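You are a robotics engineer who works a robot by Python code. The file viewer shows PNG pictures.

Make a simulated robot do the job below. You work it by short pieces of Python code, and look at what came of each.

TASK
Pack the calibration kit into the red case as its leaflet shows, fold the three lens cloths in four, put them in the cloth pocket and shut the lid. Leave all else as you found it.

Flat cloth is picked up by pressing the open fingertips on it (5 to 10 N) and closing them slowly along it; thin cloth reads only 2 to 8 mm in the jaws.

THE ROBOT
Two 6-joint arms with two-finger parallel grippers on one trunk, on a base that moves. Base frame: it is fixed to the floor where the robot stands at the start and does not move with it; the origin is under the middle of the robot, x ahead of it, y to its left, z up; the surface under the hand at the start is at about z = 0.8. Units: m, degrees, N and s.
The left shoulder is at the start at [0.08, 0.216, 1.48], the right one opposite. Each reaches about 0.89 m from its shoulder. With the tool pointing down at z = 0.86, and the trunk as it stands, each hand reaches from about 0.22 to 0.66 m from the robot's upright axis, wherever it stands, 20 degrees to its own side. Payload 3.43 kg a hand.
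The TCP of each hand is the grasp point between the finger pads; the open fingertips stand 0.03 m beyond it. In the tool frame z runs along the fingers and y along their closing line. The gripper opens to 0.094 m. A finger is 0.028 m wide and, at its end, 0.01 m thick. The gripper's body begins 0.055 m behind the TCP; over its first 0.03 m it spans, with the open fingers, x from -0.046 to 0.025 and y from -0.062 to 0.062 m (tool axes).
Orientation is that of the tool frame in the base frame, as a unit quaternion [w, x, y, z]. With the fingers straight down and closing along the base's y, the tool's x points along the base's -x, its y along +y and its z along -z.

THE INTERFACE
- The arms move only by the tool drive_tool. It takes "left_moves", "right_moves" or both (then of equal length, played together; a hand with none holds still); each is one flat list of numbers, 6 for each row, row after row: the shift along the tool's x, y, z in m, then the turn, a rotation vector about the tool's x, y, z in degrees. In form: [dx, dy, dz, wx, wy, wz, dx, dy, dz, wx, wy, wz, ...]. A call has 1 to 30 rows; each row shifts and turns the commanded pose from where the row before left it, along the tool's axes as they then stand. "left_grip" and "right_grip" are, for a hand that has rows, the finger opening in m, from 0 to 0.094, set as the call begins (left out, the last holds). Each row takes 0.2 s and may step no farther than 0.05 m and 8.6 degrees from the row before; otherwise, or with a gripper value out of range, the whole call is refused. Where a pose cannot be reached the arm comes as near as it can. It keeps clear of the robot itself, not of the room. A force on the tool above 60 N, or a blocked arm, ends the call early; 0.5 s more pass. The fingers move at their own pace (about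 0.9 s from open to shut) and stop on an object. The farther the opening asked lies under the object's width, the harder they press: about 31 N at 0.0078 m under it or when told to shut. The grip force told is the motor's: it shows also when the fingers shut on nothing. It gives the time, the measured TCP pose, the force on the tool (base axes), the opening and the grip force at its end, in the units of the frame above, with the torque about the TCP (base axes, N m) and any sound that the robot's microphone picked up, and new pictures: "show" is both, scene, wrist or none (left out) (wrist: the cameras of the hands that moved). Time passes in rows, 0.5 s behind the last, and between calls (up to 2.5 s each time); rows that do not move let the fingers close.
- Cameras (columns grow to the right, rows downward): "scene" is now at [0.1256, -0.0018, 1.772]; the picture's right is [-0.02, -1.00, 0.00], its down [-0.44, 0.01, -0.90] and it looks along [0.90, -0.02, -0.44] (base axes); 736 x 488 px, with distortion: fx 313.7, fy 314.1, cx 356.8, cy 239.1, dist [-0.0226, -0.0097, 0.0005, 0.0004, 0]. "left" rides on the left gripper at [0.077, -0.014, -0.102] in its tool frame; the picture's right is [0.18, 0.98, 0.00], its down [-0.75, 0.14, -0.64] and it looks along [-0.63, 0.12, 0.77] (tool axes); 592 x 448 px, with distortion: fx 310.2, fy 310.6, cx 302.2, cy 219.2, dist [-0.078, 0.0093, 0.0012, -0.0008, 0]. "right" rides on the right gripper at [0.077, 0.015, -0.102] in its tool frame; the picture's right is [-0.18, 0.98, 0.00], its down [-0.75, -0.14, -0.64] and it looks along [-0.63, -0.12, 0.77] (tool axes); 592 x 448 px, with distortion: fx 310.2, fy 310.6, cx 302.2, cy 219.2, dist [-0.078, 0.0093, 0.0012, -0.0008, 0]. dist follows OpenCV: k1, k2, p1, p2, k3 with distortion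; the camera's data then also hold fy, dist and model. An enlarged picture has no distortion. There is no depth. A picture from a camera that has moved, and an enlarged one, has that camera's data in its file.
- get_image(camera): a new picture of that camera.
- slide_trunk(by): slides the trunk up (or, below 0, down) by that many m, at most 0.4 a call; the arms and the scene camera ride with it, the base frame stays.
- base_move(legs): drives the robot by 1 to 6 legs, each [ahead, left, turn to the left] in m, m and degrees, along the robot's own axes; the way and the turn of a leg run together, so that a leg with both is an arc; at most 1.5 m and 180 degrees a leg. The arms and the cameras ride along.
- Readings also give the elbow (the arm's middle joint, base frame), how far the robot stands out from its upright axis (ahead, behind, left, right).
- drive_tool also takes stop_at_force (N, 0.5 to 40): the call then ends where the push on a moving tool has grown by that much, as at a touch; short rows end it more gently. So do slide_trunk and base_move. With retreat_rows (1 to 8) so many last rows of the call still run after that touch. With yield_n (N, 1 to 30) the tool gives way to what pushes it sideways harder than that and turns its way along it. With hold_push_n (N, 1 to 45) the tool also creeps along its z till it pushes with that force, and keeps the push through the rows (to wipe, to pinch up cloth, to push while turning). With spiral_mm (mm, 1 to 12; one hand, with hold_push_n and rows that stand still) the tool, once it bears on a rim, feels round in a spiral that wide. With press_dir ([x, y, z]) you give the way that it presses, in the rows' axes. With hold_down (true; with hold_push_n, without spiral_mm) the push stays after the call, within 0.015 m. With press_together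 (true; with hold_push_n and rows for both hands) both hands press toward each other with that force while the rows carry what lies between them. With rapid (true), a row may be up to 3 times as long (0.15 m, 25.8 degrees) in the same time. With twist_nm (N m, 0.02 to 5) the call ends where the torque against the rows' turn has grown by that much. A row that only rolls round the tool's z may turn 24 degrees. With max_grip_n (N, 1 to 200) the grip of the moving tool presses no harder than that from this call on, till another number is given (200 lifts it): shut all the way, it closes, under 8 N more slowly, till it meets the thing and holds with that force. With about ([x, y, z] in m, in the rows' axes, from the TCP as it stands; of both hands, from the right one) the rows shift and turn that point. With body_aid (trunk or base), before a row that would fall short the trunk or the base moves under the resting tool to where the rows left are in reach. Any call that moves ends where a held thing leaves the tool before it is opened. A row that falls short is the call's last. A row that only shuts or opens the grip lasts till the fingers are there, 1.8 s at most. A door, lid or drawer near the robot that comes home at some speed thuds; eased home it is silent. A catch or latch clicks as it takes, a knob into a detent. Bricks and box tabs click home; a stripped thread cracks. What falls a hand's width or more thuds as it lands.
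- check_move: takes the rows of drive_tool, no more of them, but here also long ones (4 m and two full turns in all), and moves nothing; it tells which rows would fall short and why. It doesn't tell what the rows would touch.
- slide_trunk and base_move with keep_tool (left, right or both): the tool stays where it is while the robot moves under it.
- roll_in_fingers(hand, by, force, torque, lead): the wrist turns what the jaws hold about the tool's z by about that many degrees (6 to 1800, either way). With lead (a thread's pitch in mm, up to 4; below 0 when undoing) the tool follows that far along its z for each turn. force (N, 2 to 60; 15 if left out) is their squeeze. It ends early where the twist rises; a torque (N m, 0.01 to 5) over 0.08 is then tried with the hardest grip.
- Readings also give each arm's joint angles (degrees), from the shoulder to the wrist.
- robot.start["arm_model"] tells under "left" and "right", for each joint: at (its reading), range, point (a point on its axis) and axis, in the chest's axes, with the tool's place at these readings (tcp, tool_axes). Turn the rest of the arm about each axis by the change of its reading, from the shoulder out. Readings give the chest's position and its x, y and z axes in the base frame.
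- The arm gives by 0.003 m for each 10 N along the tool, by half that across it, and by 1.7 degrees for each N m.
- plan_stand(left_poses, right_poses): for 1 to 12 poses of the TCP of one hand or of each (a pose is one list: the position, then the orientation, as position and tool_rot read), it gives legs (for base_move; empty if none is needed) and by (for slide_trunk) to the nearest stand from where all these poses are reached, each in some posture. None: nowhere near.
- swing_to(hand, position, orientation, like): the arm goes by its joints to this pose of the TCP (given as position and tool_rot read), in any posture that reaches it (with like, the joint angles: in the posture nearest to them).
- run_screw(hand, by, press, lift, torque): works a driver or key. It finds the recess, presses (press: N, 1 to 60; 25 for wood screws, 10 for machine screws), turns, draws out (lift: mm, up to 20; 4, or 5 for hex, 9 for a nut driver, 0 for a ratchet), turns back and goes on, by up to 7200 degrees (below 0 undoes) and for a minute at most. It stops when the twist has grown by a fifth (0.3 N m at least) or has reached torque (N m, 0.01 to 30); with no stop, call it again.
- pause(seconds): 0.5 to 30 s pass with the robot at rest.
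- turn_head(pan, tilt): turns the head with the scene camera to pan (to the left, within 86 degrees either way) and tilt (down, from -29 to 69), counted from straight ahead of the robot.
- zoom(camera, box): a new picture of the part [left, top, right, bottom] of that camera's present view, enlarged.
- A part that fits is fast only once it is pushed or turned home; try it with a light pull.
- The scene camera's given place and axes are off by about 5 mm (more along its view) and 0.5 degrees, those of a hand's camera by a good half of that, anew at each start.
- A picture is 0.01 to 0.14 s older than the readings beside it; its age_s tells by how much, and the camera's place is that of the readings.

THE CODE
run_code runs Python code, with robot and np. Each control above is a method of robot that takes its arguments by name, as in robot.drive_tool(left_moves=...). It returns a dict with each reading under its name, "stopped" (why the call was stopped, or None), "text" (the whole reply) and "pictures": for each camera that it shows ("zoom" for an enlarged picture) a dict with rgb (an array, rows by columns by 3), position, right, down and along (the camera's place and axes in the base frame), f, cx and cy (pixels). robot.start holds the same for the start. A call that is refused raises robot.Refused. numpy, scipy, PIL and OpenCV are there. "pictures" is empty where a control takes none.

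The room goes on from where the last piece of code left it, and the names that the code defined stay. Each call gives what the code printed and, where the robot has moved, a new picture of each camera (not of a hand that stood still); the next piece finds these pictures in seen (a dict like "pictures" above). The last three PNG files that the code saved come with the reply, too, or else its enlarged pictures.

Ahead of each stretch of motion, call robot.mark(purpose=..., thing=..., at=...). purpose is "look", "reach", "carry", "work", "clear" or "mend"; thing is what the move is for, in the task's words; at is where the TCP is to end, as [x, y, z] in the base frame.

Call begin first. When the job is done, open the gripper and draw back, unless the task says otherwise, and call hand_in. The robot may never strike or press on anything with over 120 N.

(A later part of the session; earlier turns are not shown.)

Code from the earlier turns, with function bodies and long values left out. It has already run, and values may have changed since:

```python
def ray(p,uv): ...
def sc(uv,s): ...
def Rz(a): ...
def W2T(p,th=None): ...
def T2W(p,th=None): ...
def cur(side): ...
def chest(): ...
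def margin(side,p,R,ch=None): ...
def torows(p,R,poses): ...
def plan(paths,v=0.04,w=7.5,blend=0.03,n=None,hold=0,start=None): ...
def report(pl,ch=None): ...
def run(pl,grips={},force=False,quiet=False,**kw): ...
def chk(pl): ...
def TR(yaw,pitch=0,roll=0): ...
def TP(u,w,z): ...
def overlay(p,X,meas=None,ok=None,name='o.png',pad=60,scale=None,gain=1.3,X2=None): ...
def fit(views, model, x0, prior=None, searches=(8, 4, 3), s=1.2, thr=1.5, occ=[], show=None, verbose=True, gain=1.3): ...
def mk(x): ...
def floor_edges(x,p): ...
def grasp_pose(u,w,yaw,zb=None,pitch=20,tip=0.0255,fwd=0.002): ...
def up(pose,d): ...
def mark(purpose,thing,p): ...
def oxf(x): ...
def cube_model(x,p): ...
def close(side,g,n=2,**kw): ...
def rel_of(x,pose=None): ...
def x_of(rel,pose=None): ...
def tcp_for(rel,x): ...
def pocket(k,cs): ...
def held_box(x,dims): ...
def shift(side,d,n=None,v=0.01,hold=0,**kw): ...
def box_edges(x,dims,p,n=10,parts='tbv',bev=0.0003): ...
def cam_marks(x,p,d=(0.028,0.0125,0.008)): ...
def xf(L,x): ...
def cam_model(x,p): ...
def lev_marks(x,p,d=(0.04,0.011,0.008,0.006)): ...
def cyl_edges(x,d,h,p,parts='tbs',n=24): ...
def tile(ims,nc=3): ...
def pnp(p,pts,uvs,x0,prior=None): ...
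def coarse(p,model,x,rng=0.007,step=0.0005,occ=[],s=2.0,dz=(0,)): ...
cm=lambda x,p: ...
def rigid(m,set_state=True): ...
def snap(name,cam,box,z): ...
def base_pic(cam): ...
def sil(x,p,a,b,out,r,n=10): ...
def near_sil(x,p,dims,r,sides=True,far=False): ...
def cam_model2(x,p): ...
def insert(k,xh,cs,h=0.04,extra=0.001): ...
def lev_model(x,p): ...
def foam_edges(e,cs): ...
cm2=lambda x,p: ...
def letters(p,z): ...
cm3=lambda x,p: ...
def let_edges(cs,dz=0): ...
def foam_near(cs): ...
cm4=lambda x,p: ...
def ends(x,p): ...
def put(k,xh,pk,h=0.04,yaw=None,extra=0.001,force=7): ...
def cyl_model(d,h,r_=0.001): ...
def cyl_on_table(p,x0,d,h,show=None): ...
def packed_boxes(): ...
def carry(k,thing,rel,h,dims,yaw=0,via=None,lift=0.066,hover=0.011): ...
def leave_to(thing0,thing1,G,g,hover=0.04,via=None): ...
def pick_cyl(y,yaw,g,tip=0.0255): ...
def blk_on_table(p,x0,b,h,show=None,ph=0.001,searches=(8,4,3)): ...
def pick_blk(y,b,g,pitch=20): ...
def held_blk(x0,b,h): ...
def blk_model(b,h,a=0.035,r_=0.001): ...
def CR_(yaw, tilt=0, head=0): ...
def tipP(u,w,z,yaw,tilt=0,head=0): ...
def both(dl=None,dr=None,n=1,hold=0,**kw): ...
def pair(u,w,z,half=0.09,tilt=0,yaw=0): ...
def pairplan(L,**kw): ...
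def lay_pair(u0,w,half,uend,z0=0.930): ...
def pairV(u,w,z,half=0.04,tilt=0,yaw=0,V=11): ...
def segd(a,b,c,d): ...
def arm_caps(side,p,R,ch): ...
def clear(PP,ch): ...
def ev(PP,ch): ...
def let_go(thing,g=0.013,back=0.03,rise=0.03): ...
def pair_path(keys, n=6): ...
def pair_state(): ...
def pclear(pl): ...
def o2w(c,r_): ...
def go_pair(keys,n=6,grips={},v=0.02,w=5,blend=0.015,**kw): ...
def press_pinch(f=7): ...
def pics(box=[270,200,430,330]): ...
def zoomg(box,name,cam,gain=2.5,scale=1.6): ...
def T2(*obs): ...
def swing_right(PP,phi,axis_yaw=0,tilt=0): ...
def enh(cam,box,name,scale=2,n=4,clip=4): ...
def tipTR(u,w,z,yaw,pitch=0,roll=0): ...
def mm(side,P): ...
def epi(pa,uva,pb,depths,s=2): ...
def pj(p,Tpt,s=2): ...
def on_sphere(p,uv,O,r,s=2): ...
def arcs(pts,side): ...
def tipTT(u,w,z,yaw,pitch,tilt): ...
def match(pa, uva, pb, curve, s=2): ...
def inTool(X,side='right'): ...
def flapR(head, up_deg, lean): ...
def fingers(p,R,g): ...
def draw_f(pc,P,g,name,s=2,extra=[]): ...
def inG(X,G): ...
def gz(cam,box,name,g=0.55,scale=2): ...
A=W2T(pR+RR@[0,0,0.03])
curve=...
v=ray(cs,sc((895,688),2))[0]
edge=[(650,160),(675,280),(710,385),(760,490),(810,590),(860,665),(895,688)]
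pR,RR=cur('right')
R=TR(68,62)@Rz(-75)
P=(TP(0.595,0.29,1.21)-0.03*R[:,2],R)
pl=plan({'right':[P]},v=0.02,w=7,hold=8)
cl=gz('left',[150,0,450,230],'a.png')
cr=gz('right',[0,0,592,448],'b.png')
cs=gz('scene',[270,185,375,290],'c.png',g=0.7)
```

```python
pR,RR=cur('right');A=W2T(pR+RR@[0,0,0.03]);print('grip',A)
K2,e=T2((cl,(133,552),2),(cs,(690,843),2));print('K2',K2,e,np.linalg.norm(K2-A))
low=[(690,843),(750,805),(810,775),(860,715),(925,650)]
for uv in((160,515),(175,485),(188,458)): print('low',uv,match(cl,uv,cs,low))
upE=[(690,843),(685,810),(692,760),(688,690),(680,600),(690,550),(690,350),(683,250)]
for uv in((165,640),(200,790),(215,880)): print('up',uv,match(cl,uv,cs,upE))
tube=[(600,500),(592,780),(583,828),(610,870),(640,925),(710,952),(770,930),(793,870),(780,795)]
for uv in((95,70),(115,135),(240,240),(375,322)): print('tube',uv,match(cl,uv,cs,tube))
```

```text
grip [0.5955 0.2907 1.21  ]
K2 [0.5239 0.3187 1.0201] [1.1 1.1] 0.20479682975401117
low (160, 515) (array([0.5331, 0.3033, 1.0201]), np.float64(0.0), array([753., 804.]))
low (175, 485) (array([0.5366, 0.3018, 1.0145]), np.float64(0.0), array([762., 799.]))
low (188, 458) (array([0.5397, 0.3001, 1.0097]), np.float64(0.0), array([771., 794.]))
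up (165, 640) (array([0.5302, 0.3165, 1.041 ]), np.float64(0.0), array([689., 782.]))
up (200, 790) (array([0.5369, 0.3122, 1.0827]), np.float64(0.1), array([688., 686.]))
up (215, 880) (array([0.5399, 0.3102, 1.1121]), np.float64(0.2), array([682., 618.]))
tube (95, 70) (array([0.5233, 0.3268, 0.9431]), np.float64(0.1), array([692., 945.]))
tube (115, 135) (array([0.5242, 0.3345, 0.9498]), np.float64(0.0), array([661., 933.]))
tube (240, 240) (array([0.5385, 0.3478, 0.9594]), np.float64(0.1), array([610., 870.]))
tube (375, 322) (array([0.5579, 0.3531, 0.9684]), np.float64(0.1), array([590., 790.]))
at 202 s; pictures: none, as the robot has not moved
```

```python
nrm=T2W(np.array([0.76,0.63,-0.14]))
for l in(-8,8): print(l,(flapR(-54,-16,l).T@nrm).round(2))
l=min((-8,8),key=lambda l:abs((flapR(-54,-16,l).T@nrm)[0]))
R=flapR(-54,-16,l)
tip=TP(*K2)+R@np.array([-0.011,0,0.019])
G=(tip-0.03*R[:,2],R)
pre=(G[0]-0.045*R[:,2],R)
pl=plan({'left':[pre]},v=0.018,w=5,hold=3)
print(clear((pre,cur('right')),chest()),clear((G,cur('right')),chest()))
mark('mend','teal lens cloth',G[0])
r=run(pl,grips={'left':0.018})
cl2=gz('left',[220,40,400,200],'a.png')
cs2=gz('scene',[280,230,350,295],'b.png',g=0.7)
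draw_f(cl2,G,0.018,'c.png',extra=[K2])
```

```text
-8 [ 0.01  1.   -0.02]
8 [ 0.29  0.95 -0.02]
(np.float64(0.23571134600185908), 'bo-bo') (np.float64(0.20861912423346013), 'bo-bo')
left 11 rows; min margin 11.7 at 0 [  42.  -12.    0.   95.   85. -103.  -98.] max stretch 0.516 end [ 31. -33.   0. 126.  74. -86. -78.]
t 203.5 stopped: None
left T [0.5414 0.4361 1.0041] yaw -60.5 pitch 85.3 roll -1.4 F [1.1, 1.3, -0.6] Tq [-0.31, 0.01, -0.28] w 0.0178 gf 0.1 q [41.9, -14.3, 0.0, 98.5, 84.2, -102.0, -95.5]
base [0.2222, 0.1743, -14.9] chest [0.2211, 0.1754, 1.4494] out [0.46, 0.38, 0.44, 0.35]
  > left hand out of reach, approached as far as the arm can: row 2 (row 2: the arm would meet the robot's body; short by 0.004 m and 1.0 degrees)
  > left joints allow a turn about the tool's z of: [70.0, -260.0]
at 204 s; pictures: scene, left, a.png, b.png, c.png
```

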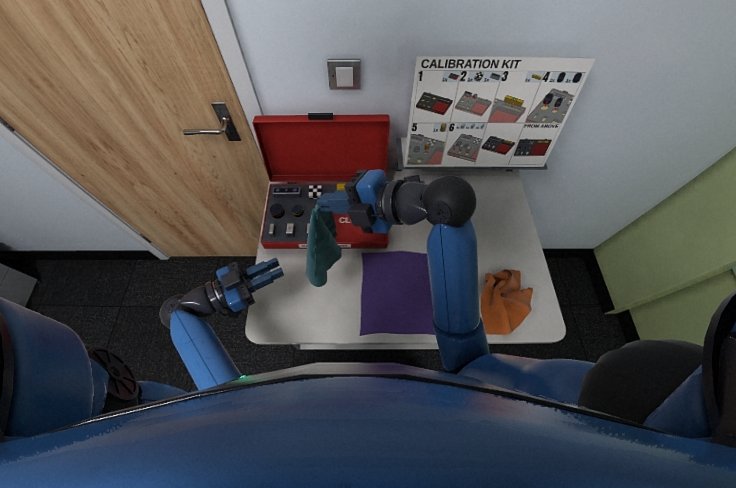

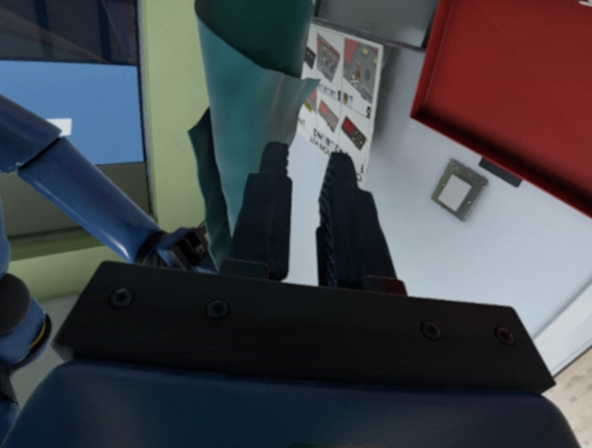

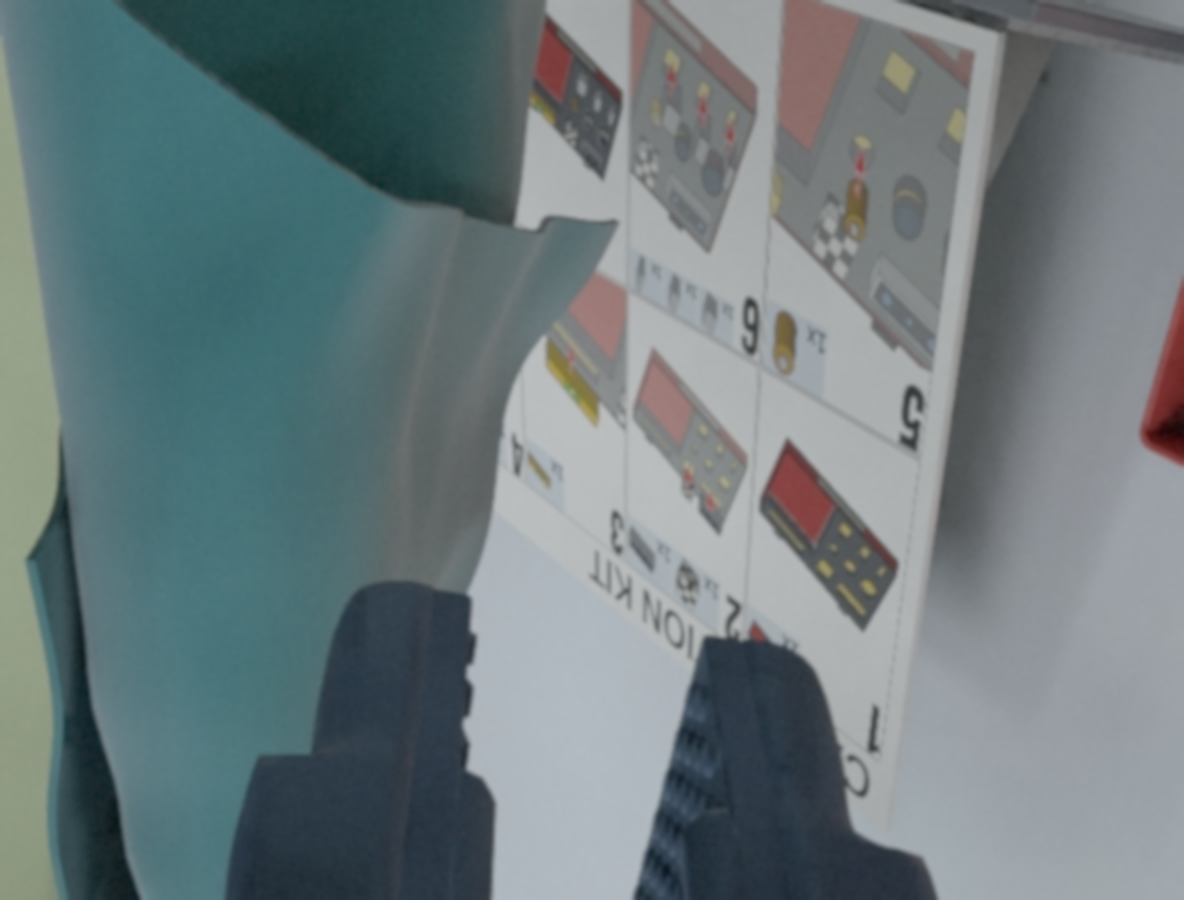

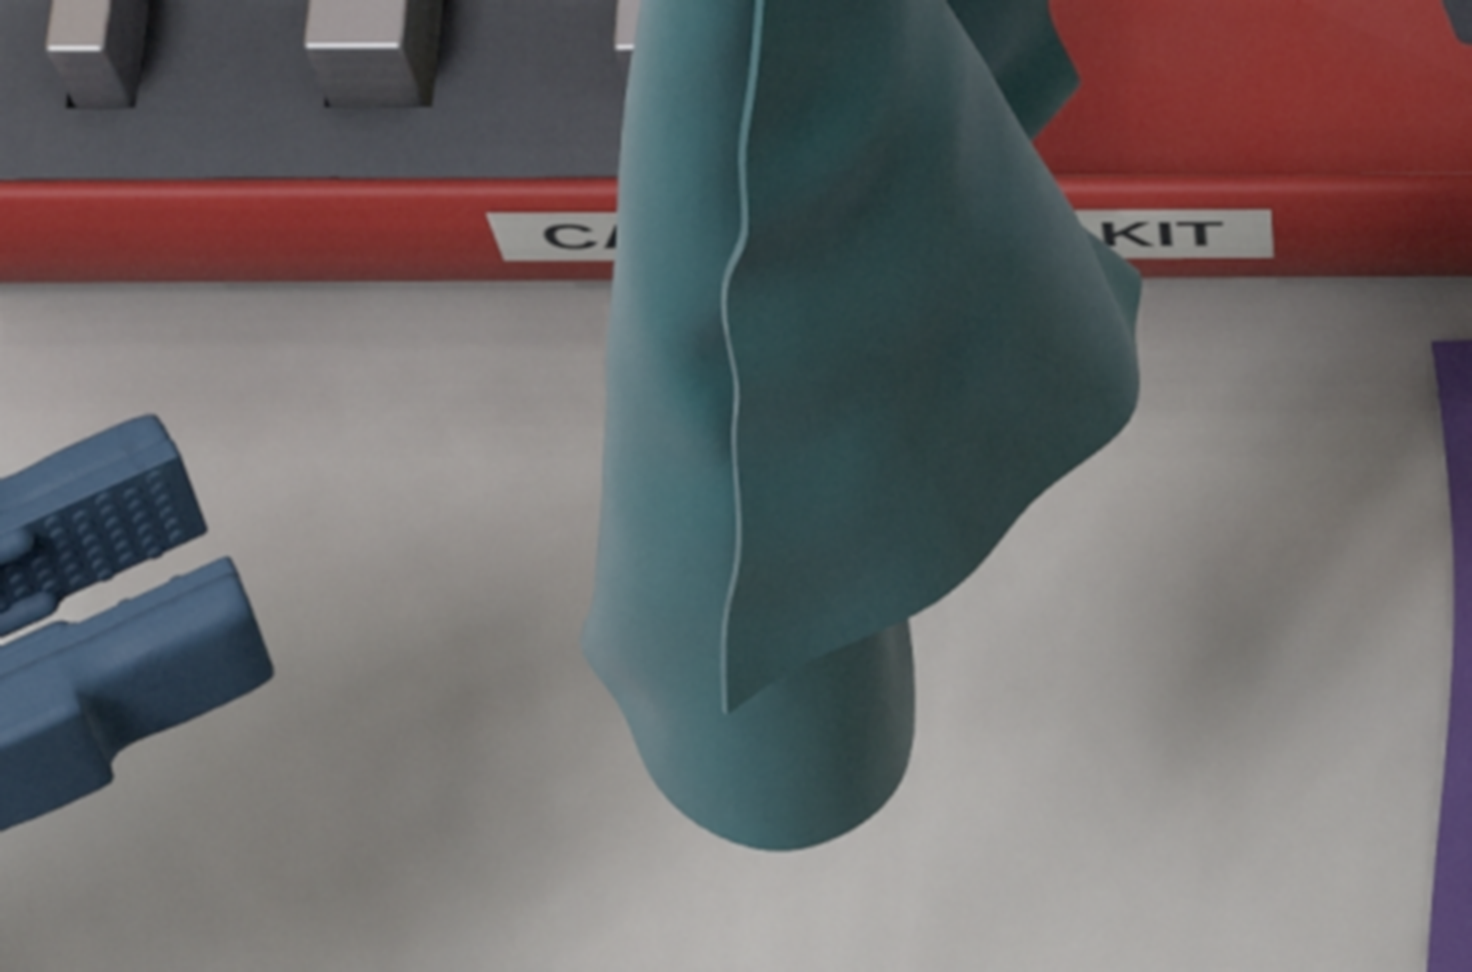

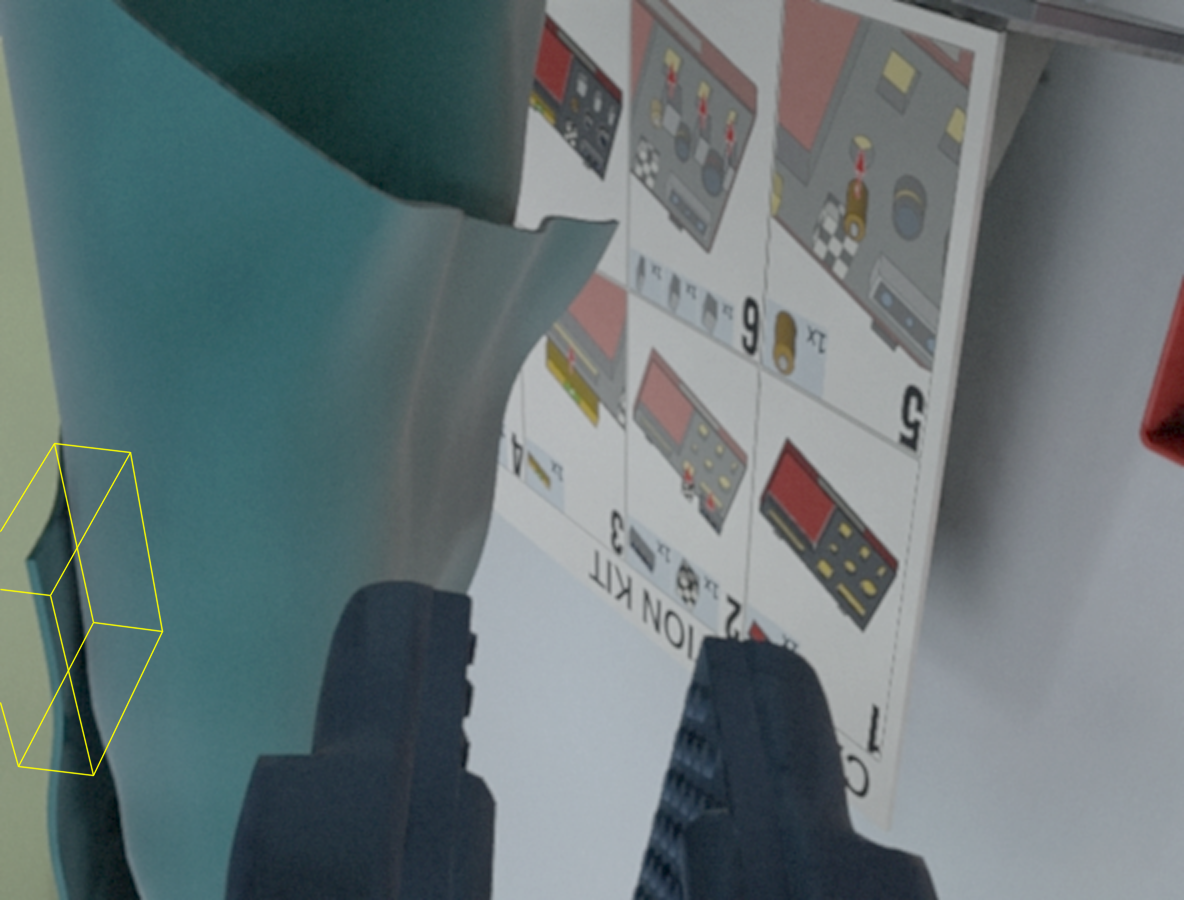

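```python
cl2=gz('left',[150,40,350,220],'a.png')
cs2=gz('scene',[280,230,350,295],'b.png',g=0.7)
```

```text
at 205 s; pictures: a.png, b.png
```

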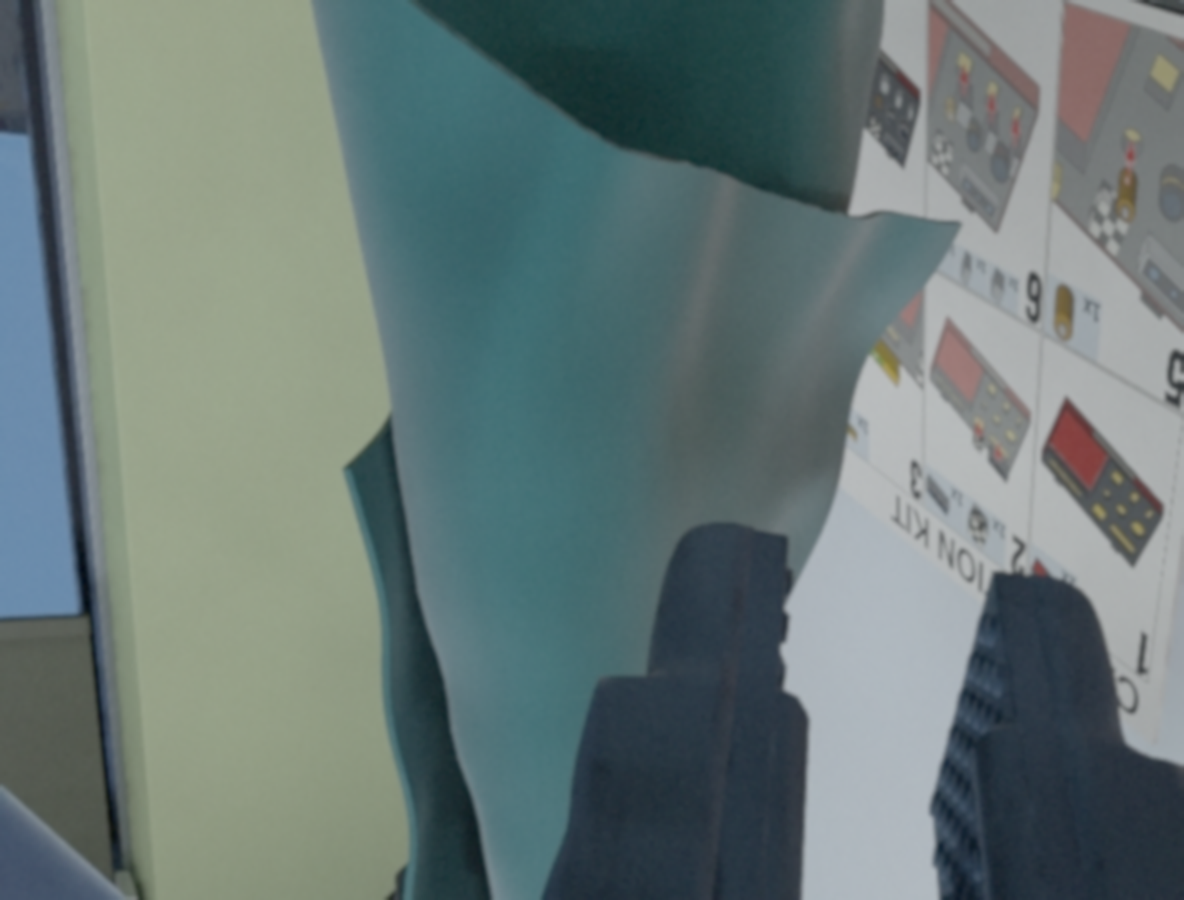

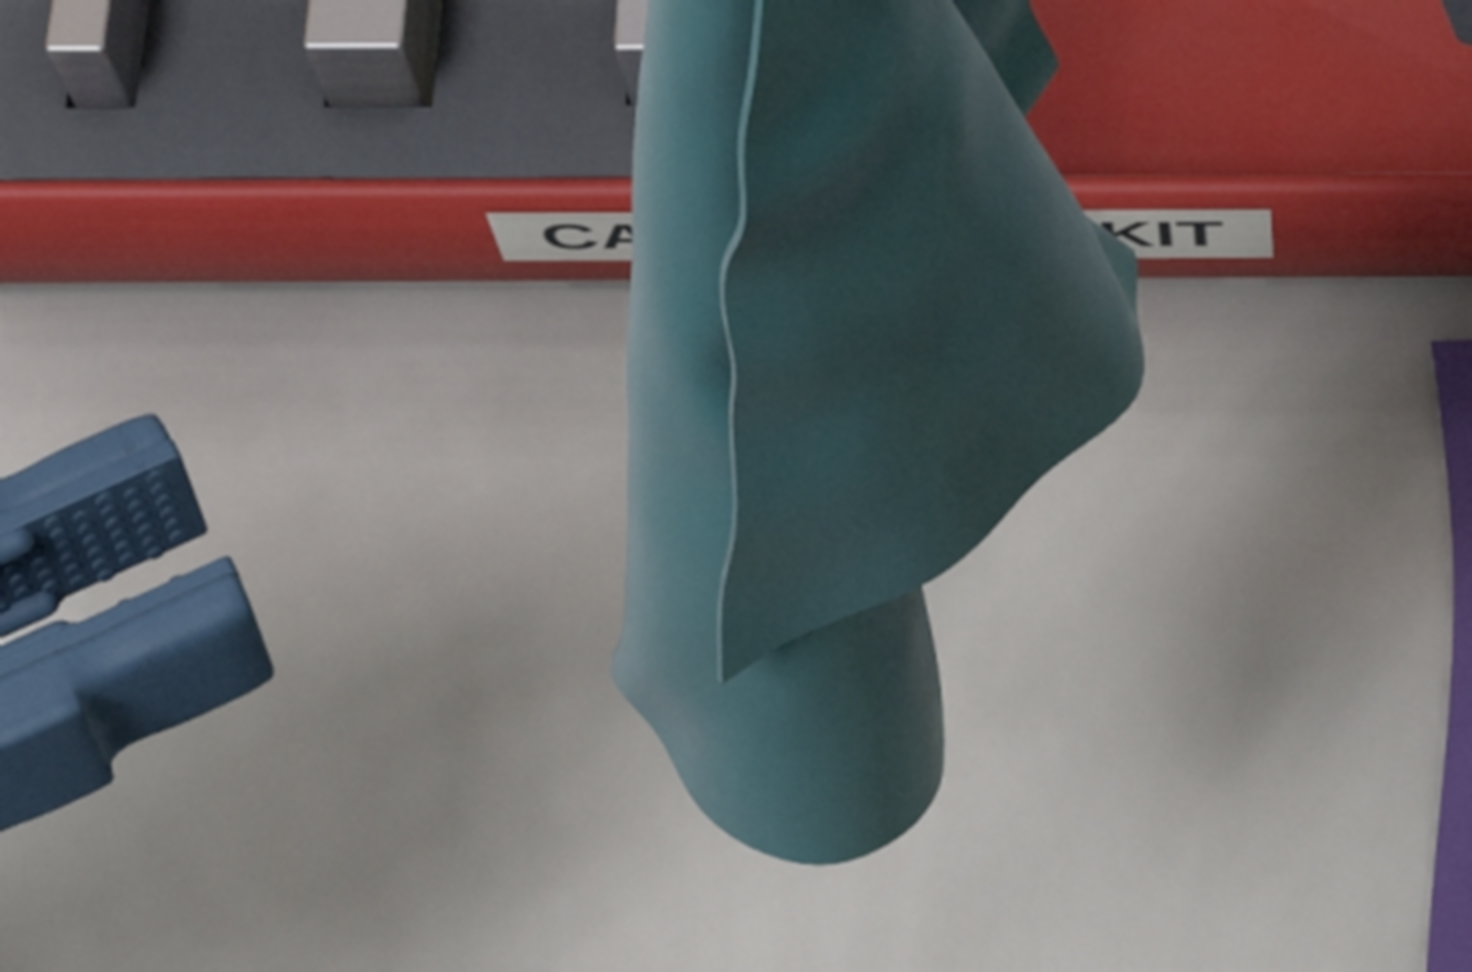

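```python
K2,e=T2((cl2,(346,467),2),(cs2,(722,681),2));print('K2',K2,e,np.linalg.norm(K2-A))
low=[(722,681),(800,635),(920,585),(1040,480)]
for uv in((370,440),(390,415)): print('low',uv,match(cl2,uv,cs2,low))
D=np.array([0.095,0,0.005])
pR,RR=cur('right');Pr=(pR+T2W(D),RR)
R=flapR(-52,-14,-8)
tip=TP(*(K2+D))+R@np.array([-0.011,0,0.019])
G=(tip-0.03*R[:,2],R)
pre=(G[0]-0.055*R[:,2]+T2W([-0.005,0,0]),R)
pl=plan({'left':[pre],'right':[Pr]},v=0.012,w=5,hold=3)
report(pl);chk(pl)
chk(plan({'left':[pre,G]},v=0.03))
```

```text
K2 [0.5262 0.3271 1.0138] [0.3 0.3] 0.21121361160635438
low (370, 440) (array([0.5301, 0.3235, 1.0113]), np.float64(0.0), array([749., 665.]))
low (390, 415) (array([0.5341, 0.3185, 1.0097]), np.float64(0.0), array([784., 644.]))
left 12 rows; min margin 14.6 at 0 [  41.  -15.    0.  100.   84. -100.  -94.] max stretch 0.495 end [ 24. -20.   0. 117.  74. -78. -72.]
right 12 rows; min margin 9.4 at 0 [ -18.    5.    0.  138.   43.  -92. -103.] max stretch 0.396 end [ -13.   16.    0.  122.   46.  -91. -107.]
left hand would fall short: row 1, 2, 3, 4, 5, 6, 7, 8, 9 (row 1: the arm would meet the robot's body; short by 0.005 m and 1.0 degrees; another posture of the arm reaches the last pose; with body_aid the robot looks for a place from which the rows are in reach)
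left hand would fall short: row 1, 2, 3, 4 (row 1: the arm would meet the robot's body; short by 0.014 m and 3.0 degrees; another posture of the arm reaches the last pose; with body_aid the robot looks for a place from which the rows are in reach)
at 205 s; pictures: scene
```

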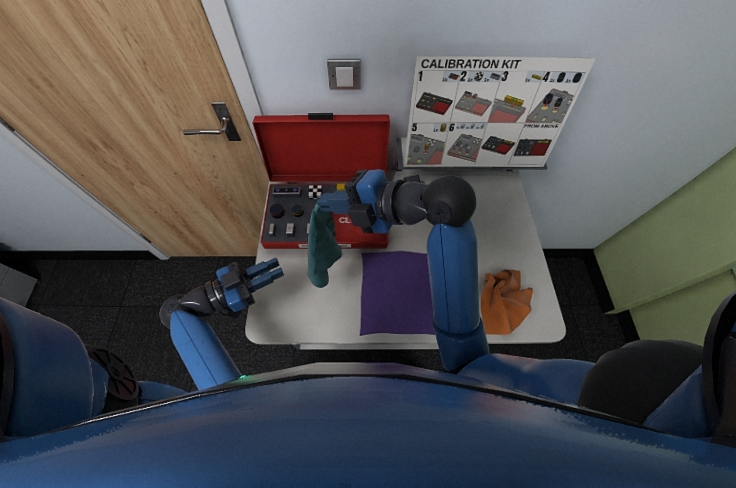

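```python
def chkt(pl): return robot.check_move(**{s+'_moves':torows(*cur(s),ps[:30]) for s,ps in pl.items()})['text']
for D in([0.12,0,0.005],[0.10,-0.08,0.005],[0.12,-0.08,0.005],[0.14,-0.05,0.01],[0.08,-0.14,0.0]):
    D=np.array(D)
    R=flapR(-50,-12,-8)
    tip=TP(*(K2+D))+R@np.array([-0.011,0,0.019])
    G=(tip-0.03*R[:,2],R)
    pre=(G[0]-0.055*R[:,2]+T2W([-0.005,0,0]),R)
    print(D,margin('left',*pre)[2].round(0),margin('left',*G)[2].round(0),mm('right',(pR+T2W(D),RR)),chkt(plan({'left':[pre,G]},v=0.03))[:90])
```

```text
[0.12  0.    0.005] [ 21. -18.   0. 113.  76. -73. -73.] [ 10. -14.   0. 108.  74. -62. -71.] 25/0.42 left hand would fall short: row 1, 2, 3, 4, 5 (row 1: the arm would meet the robot's body;
[ 0.1   -0.08   0.005] [  2. -24.   0. 118.  72. -54. -69.] [ -8. -17.   0. 111.  69. -45. -64.] 18/0.39 left hand would fall short: row 1, 2, 3, 4, 5, 6 (row 1: the arm would meet the robot's bo
[ 0.12  -0.08   0.005] [  2. -21.   0. 115.  72. -54. -67.] [ -7. -14.   0. 108.  69. -45. -64.] 19/0.41 left hand would fall short: row 1, 2, 3, 4, 5, 6, 7 (row 1: the arm would meet the robot's
[ 0.14 -0.05  0.01] [  9. -17.   0. 114.  73. -61. -68.] [ -1. -11.   0. 107.  70. -52. -65.] 21/0.43 left hand would fall short: row 1, 2, 3, 4, 5, 6 (row 1: the arm would meet the robot's bo
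[ 0.08 -0.14  0.  ] [-16. -26.   0. 118.  67. -37. -62.] [-23. -18.   0. 110.  62. -31. -56.] 12/0.38 left hand would fall short: row 1, 2, 3, 4, 5, 6, 7, 8 (row 1: the arm would meet the robo
at 205 s; pictures: scene
```

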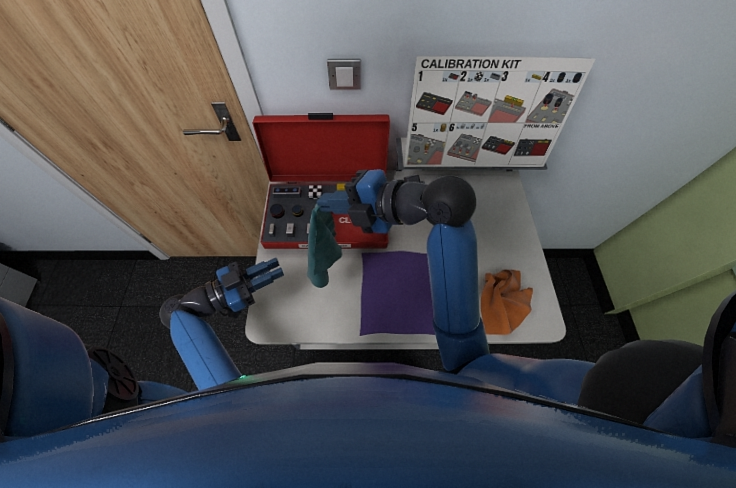

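```python
pL,RL=cur('left')
for D in([0.12,0,0.005],[0.10,-0.08,0.005],[0.12,-0.08,0.005],[0.14,-0.05,0.01],[0.12,-0.12,0.0]):
    D=np.array(D)
    R=flapR(-50,-12,-8)
    tip=TP(*(K2+D))+R@np.array([-0.011,0,0.019])
    G=(tip-0.03*R[:,2],R)
    pre=(G[0]-0.055*R[:,2]+T2W([-0.005,0,0]),R)
    pl=plan({'left':[(pL+T2W([0.05,-0.01,0]),RL),pre,G]},v=0.02,blend=0.02)
    print(D,[tuple(margin('left',*P)[2].round(0)[:2].astype(int).tolist()) for P in pl['left']],chkt(pl)[:130])
```

```text
[0.12  0.    0.005] [(40, -13), (37, -11), (34, -10), (31, -12), (27, -15), (23, -17), (19, -17), (15, -16), (11, -15), (10, -14)] every row is in reach
[ 0.1   -0.08   0.005] [(40, -13), (37, -11), (33, -11), (30, -13), (26, -15), (22, -18), (17, -20), (12, -22), (6, -23), (0, -23), (-3, -21), (-7, -18), (-8, -17)] every row is in reach
[ 0.12  -0.08   0.005] [(40, -13), (37, -11), (33, -10), (29, -12), (26, -14), (21, -16), (16, -18), (11, -19), (6, -20), (0, -20), (-3, -18), (-6, -15), (-7, -14)] every row is in reach
[ 0.14 -0.05  0.01] [(40, -13), (37, -11), (33, -10), (30, -12), (26, -13), (21, -15), (17, -16), (12, -17), (7, -16), (4, -14), (1, -12), (-1, -11)] every row is in reach
[ 0.12 -0.12  0.  ] [(40, -13), (37, -11), (33, -10), (30, -12), (26, -14), (21, -16), (17, -17), (12, -19), (6, -20), (1, -20), (-5, -20), (-9, -19), (-12, -17), (-15, -14), (-16, -13)] every row is in reach
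at 205 s; pictures: scene
```

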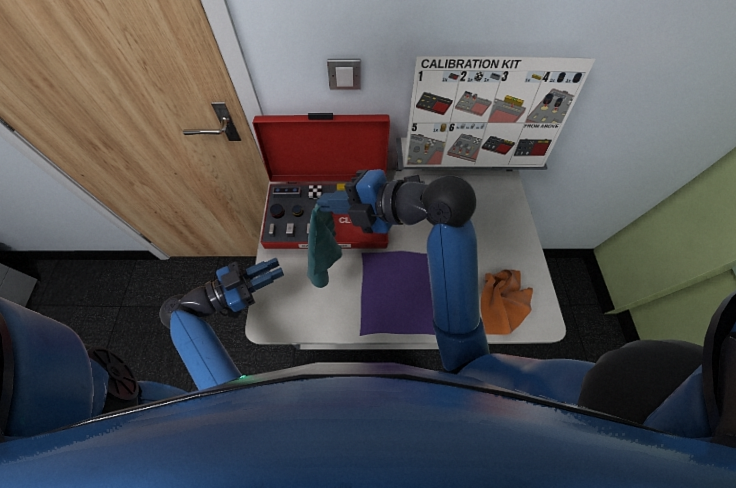

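```python
D=np.array([0.115,-0.02,0.008])
pR,RR=cur('right');Pr=(pR+T2W(D),RR)
R=flapR(-48,-13,-8)
tip=TP(*(K2+D))+R@np.array([-0.011,0,0.019])
G=(tip-0.03*R[:,2],R)
pre=(G[0]-0.052*R[:,2]+T2W([-0.004,-0.003,0]),R)
pl=plan({'left':[(pL+T2W([0.05,-0.01,0]),RL),pre],'right':[Pr]},v=0.012,w=5,hold=8,blend=0.02)
chk(pl)
mark('mend','teal lens cloth',G[0])
r=run(pl)
```

```text
every row is in reach
left 21 rows; min margin 14.1 at 0 [  41.  -14.    0.   98.   84. -101.  -95.] max stretch 0.513 end [ 14. -21.   0. 117.  73. -65. -69.]
right 21 rows; min margin 9.2 at 0 [ -17.    4.    0.  138.   43.  -92. -103.] max stretch 0.410 end [ -10.   18.    0.  119.   49.  -92. -110.]
t 208.9 stopped: None
left T [0.5993 0.3489 1.0468] yaw -45.9 pitch 74.8 roll -7.7 F [-0.1, 0.1, 0.2] Tq [-0.13, 0.08, -0.2] w 0.0178 gf 0.1 q [14.4, -21.2, 0.0, 116.9, 72.7, -64.4, -69.1]
right T [0.7    0.245  1.2327] yaw 127.6 pitch 13.7 roll -58.5 F [-1.3, 0.2, -1.8] Tq [0.24, 0.02, -0.06] w 0.0018 gf 30.9 q [-9.8, 18.5, 0.0, 119.5, 49.0, -92.2, -109.5]
base [0.2221, 0.1743, -14.9] chest [0.221, 0.1752, 1.4494] out [0.58, 0.38, 0.35, 0.35]
  > left joints allow a turn about the tool's z of: [100.0, -240.0]
  > right joints allow a turn about the tool's z of: [280.0, -60.0]
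at 209 s; pictures: scene, right, left
```

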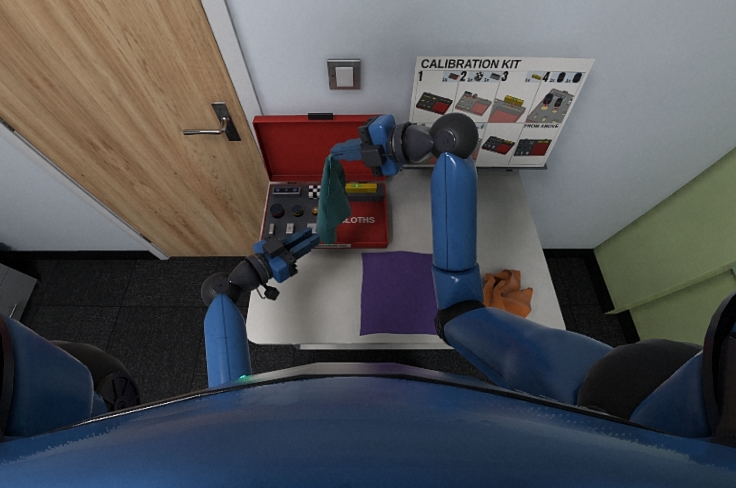

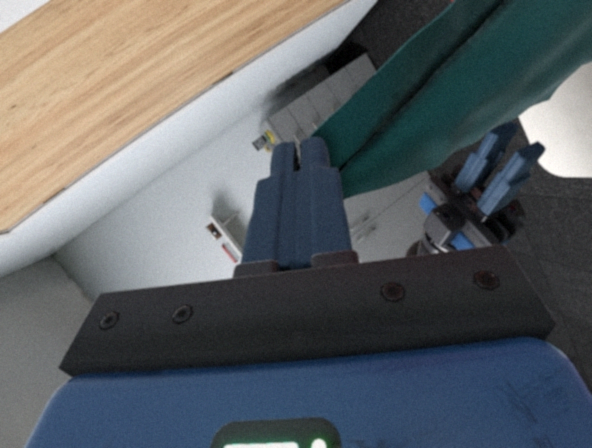

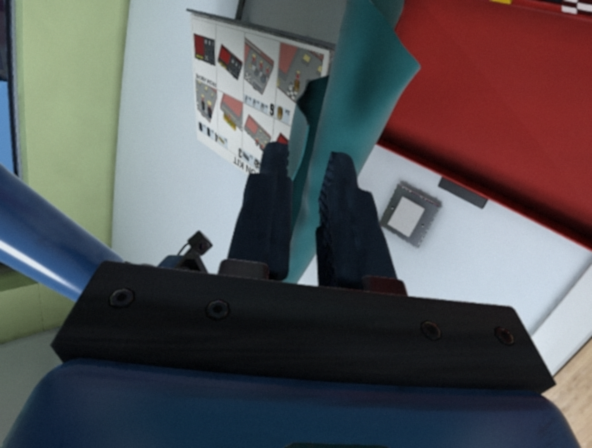

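```python
cl2=gz('left',[220,40,400,200],'a.png')
cs2=gz('scene',[300,195,370,260],'b.png',g=0.7)
draw_f(cl2,G,0.018,'c.png',extra=[K2+D])
```

```text
at 210 s; pictures: a.png, b.png, c.png
```

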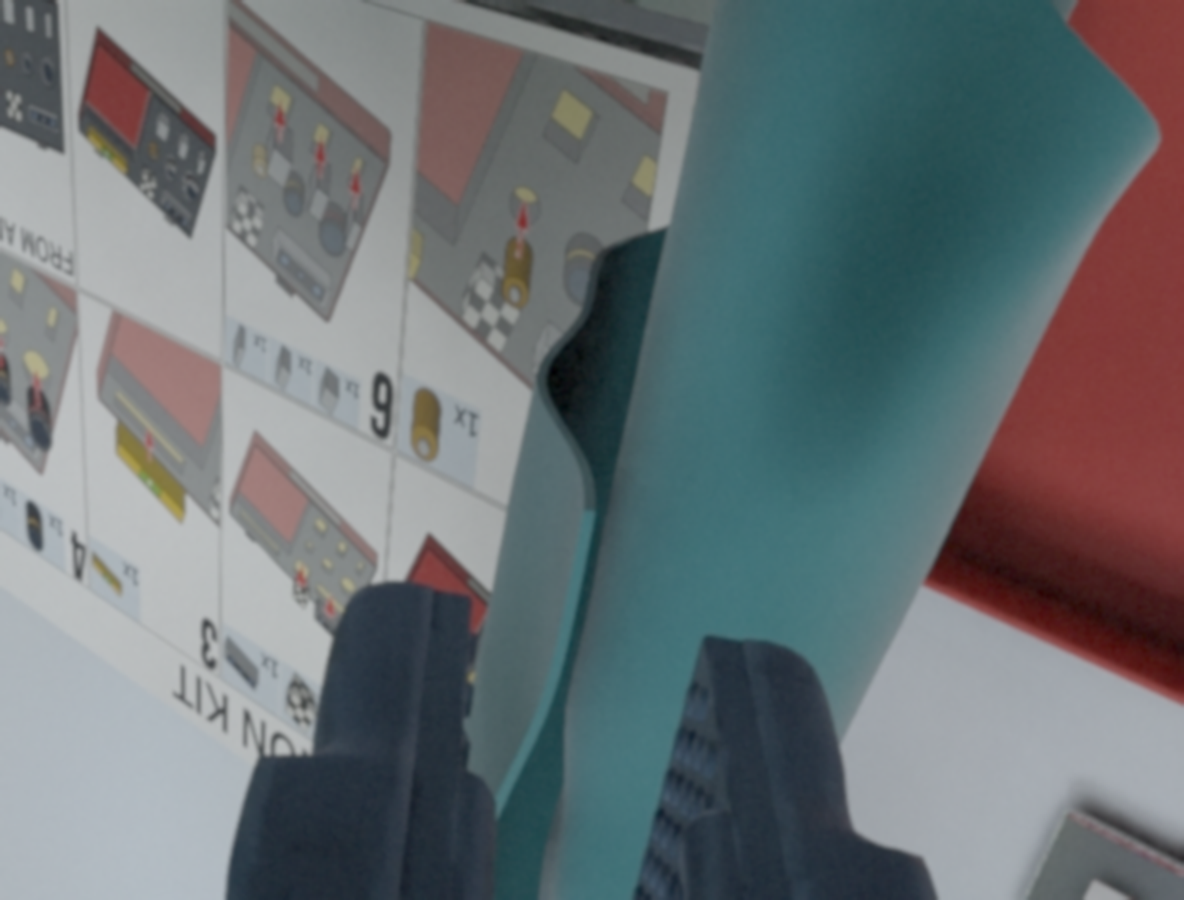

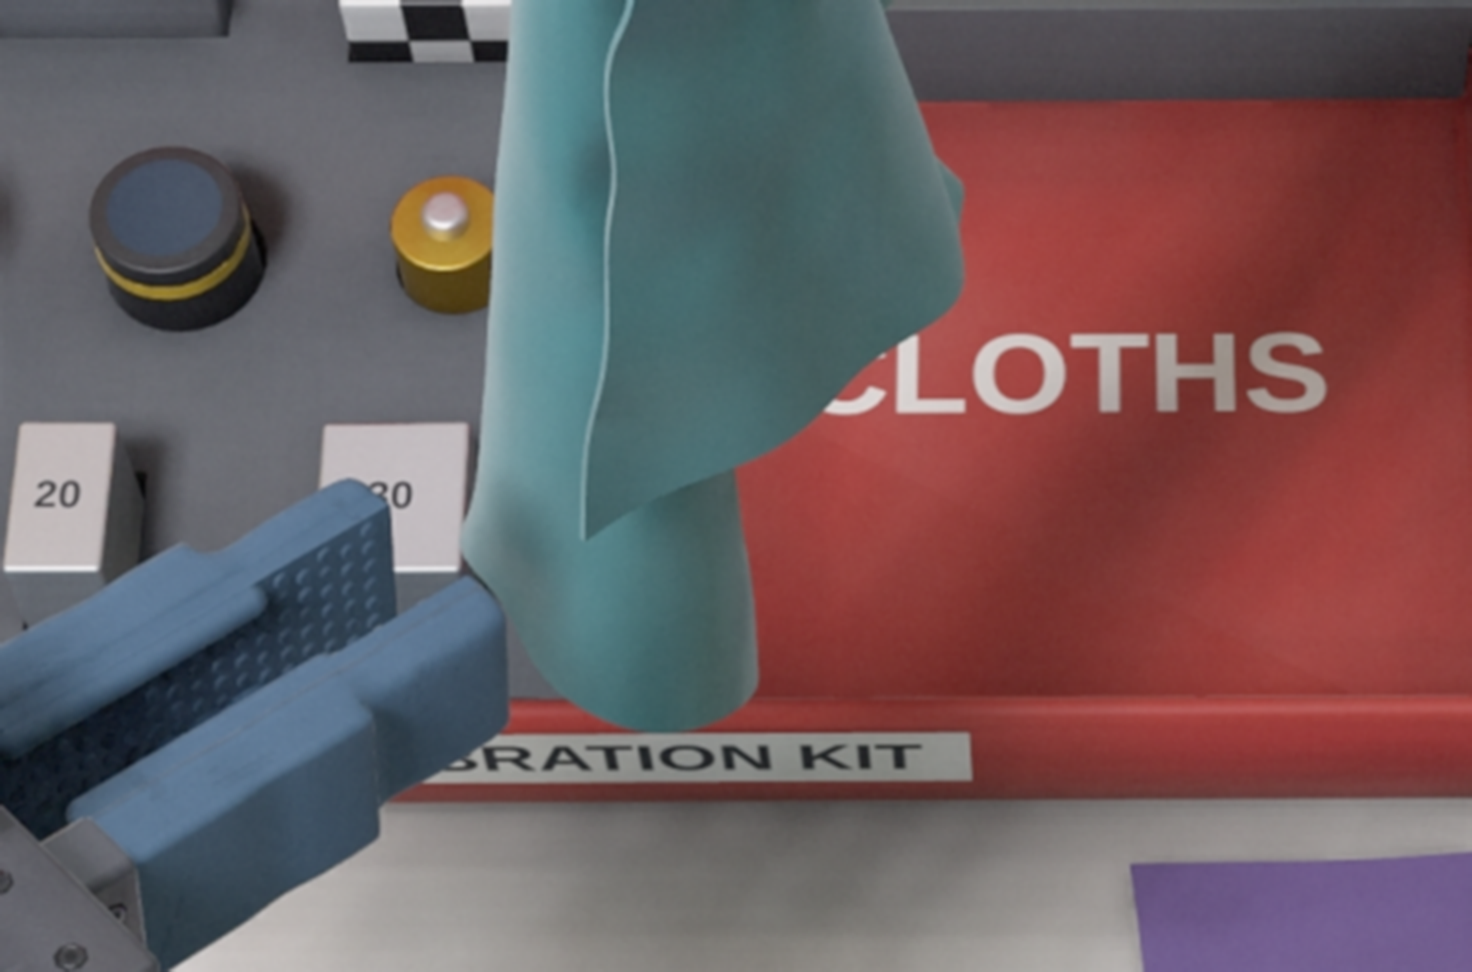

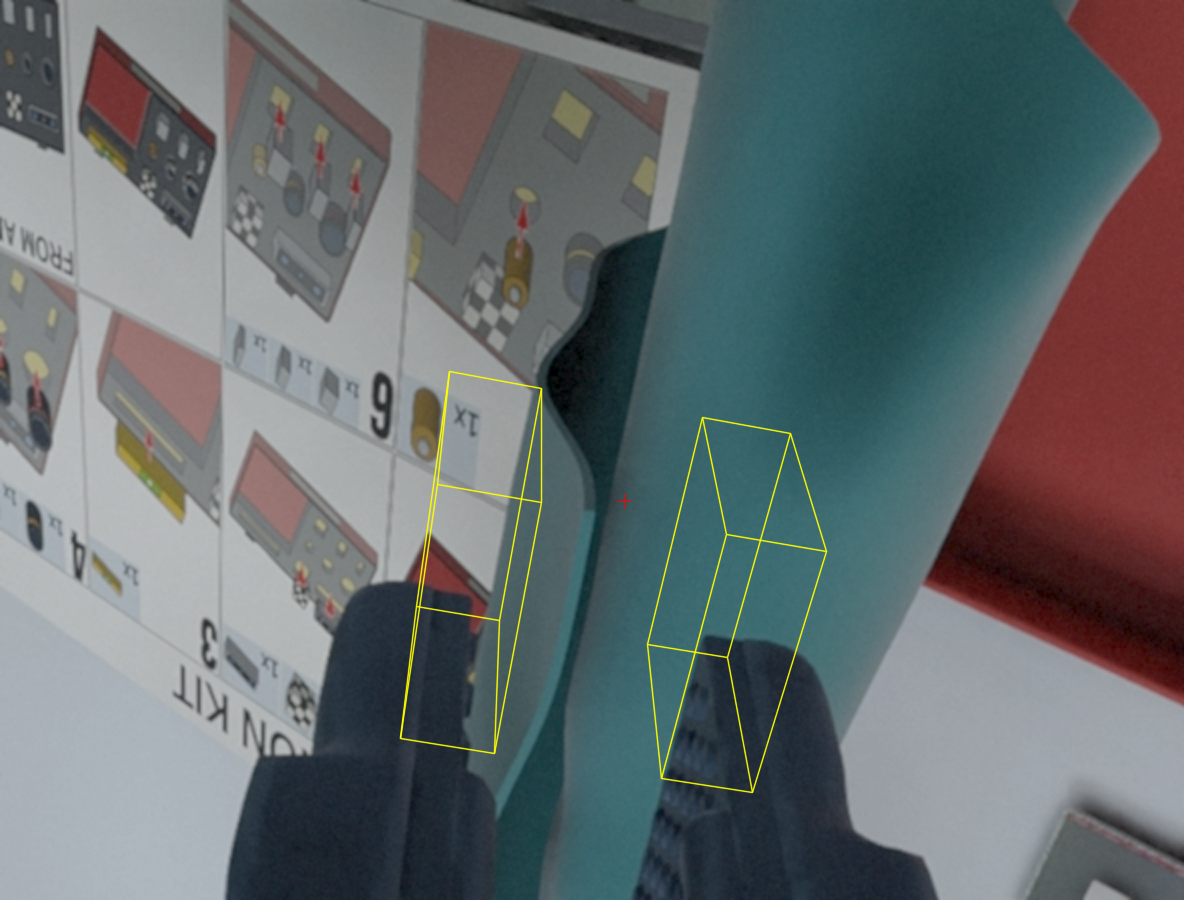

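```python
K2,e=T2((cl2,(588,510),2),(cs2,(586,541),2));print('K2',K2,e,inG(K2,G))
low=[(586,541),(660,497),(740,465),(800,425),(860,370),(955,305)]
for uv in((582,455),(545,390),(580,315),(602,255)):
    m=match(cl2,uv,cs2,low);print('low',uv,m,inG(m[0],G))
upE=[(586,541),(584,480),(590,420),(604,370),(607,250)]
for uv in((578,590),(560,680),(530,750)):
    m=match(cl2,uv,cs2,upE);print('up',uv,m,inG(m[0],G))
print('now',inG(W2T(cur('left')[0]),G))
```

```text
K2 [0.6376 0.3061 1.0235] [0.1 0.1] [ 0.0102 -0.0035  0.0089]
low (582, 455) (array([0.6475, 0.2948, 1.0205]), np.float64(0.0), array([660., 497.])) [ 0.0097 -0.0037  0.0243]
low (545, 390) (array([0.6601, 0.2758, 1.0177]), np.float64(0.0), array([779., 439.])) [ 0.0079 -0.0074  0.0469]
low (580, 315) (array([0.6812, 0.2591, 1.0101]), np.float64(0.0), array([884., 354.])) [ 0.0086 -0.0027  0.0744]
low (602, 255) (array([0.6954, 0.2474, 1.0029]), np.float64(0.1), array([955., 305.])) [0.0112 0.0003 0.0937]
up (578, 590) (array([0.6404, 0.3058, 1.0318]), np.float64(0.0), array([585., 501.])) [ 0.0014 -0.0029  0.0091]
up (560, 680) (array([0.6438, 0.3045, 1.0423]), np.float64(0.0), array([587., 450.])) [-0.0096 -0.0027  0.0099]
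up (530, 750) (array([0.6441, 0.3032, 1.0511]), np.float64(0.0), array([590., 420.])) [-0.0183 -0.0045  0.009 ]
now [ 0.0005 -0.0047 -0.0523]
at 210 s; pictures: none, as the robot has not moved
```

```python
Rg=G[1]
G2=(G[0]+Rg@np.array([0.0,-0.002,0.002]),Rg)
mid=(G[0]+Rg@np.array([0.0,-0.0065,-0.022]),Rg)
pl=plan({'left':[mid,G2]},v=0.011,w=5,blend=0.005,hold=1)
mark('mend','teal lens cloth',G2[0])
r=run(pl,quiet=True)
cl3=gz('left',[220,60,400,220],'a.png')
cs3=gz('scene',[300,195,370,260],'b.png',g=0.7)
```

```text
left 7 rows; min margin 30.6 at 0 [ 13. -21.   0. 116.  72. -63. -69.] max stretch 0.448 end [  4. -16.   0. 111.  70. -55. -66.]
at 212 s; pictures: scene, left, a.png, b.png
```

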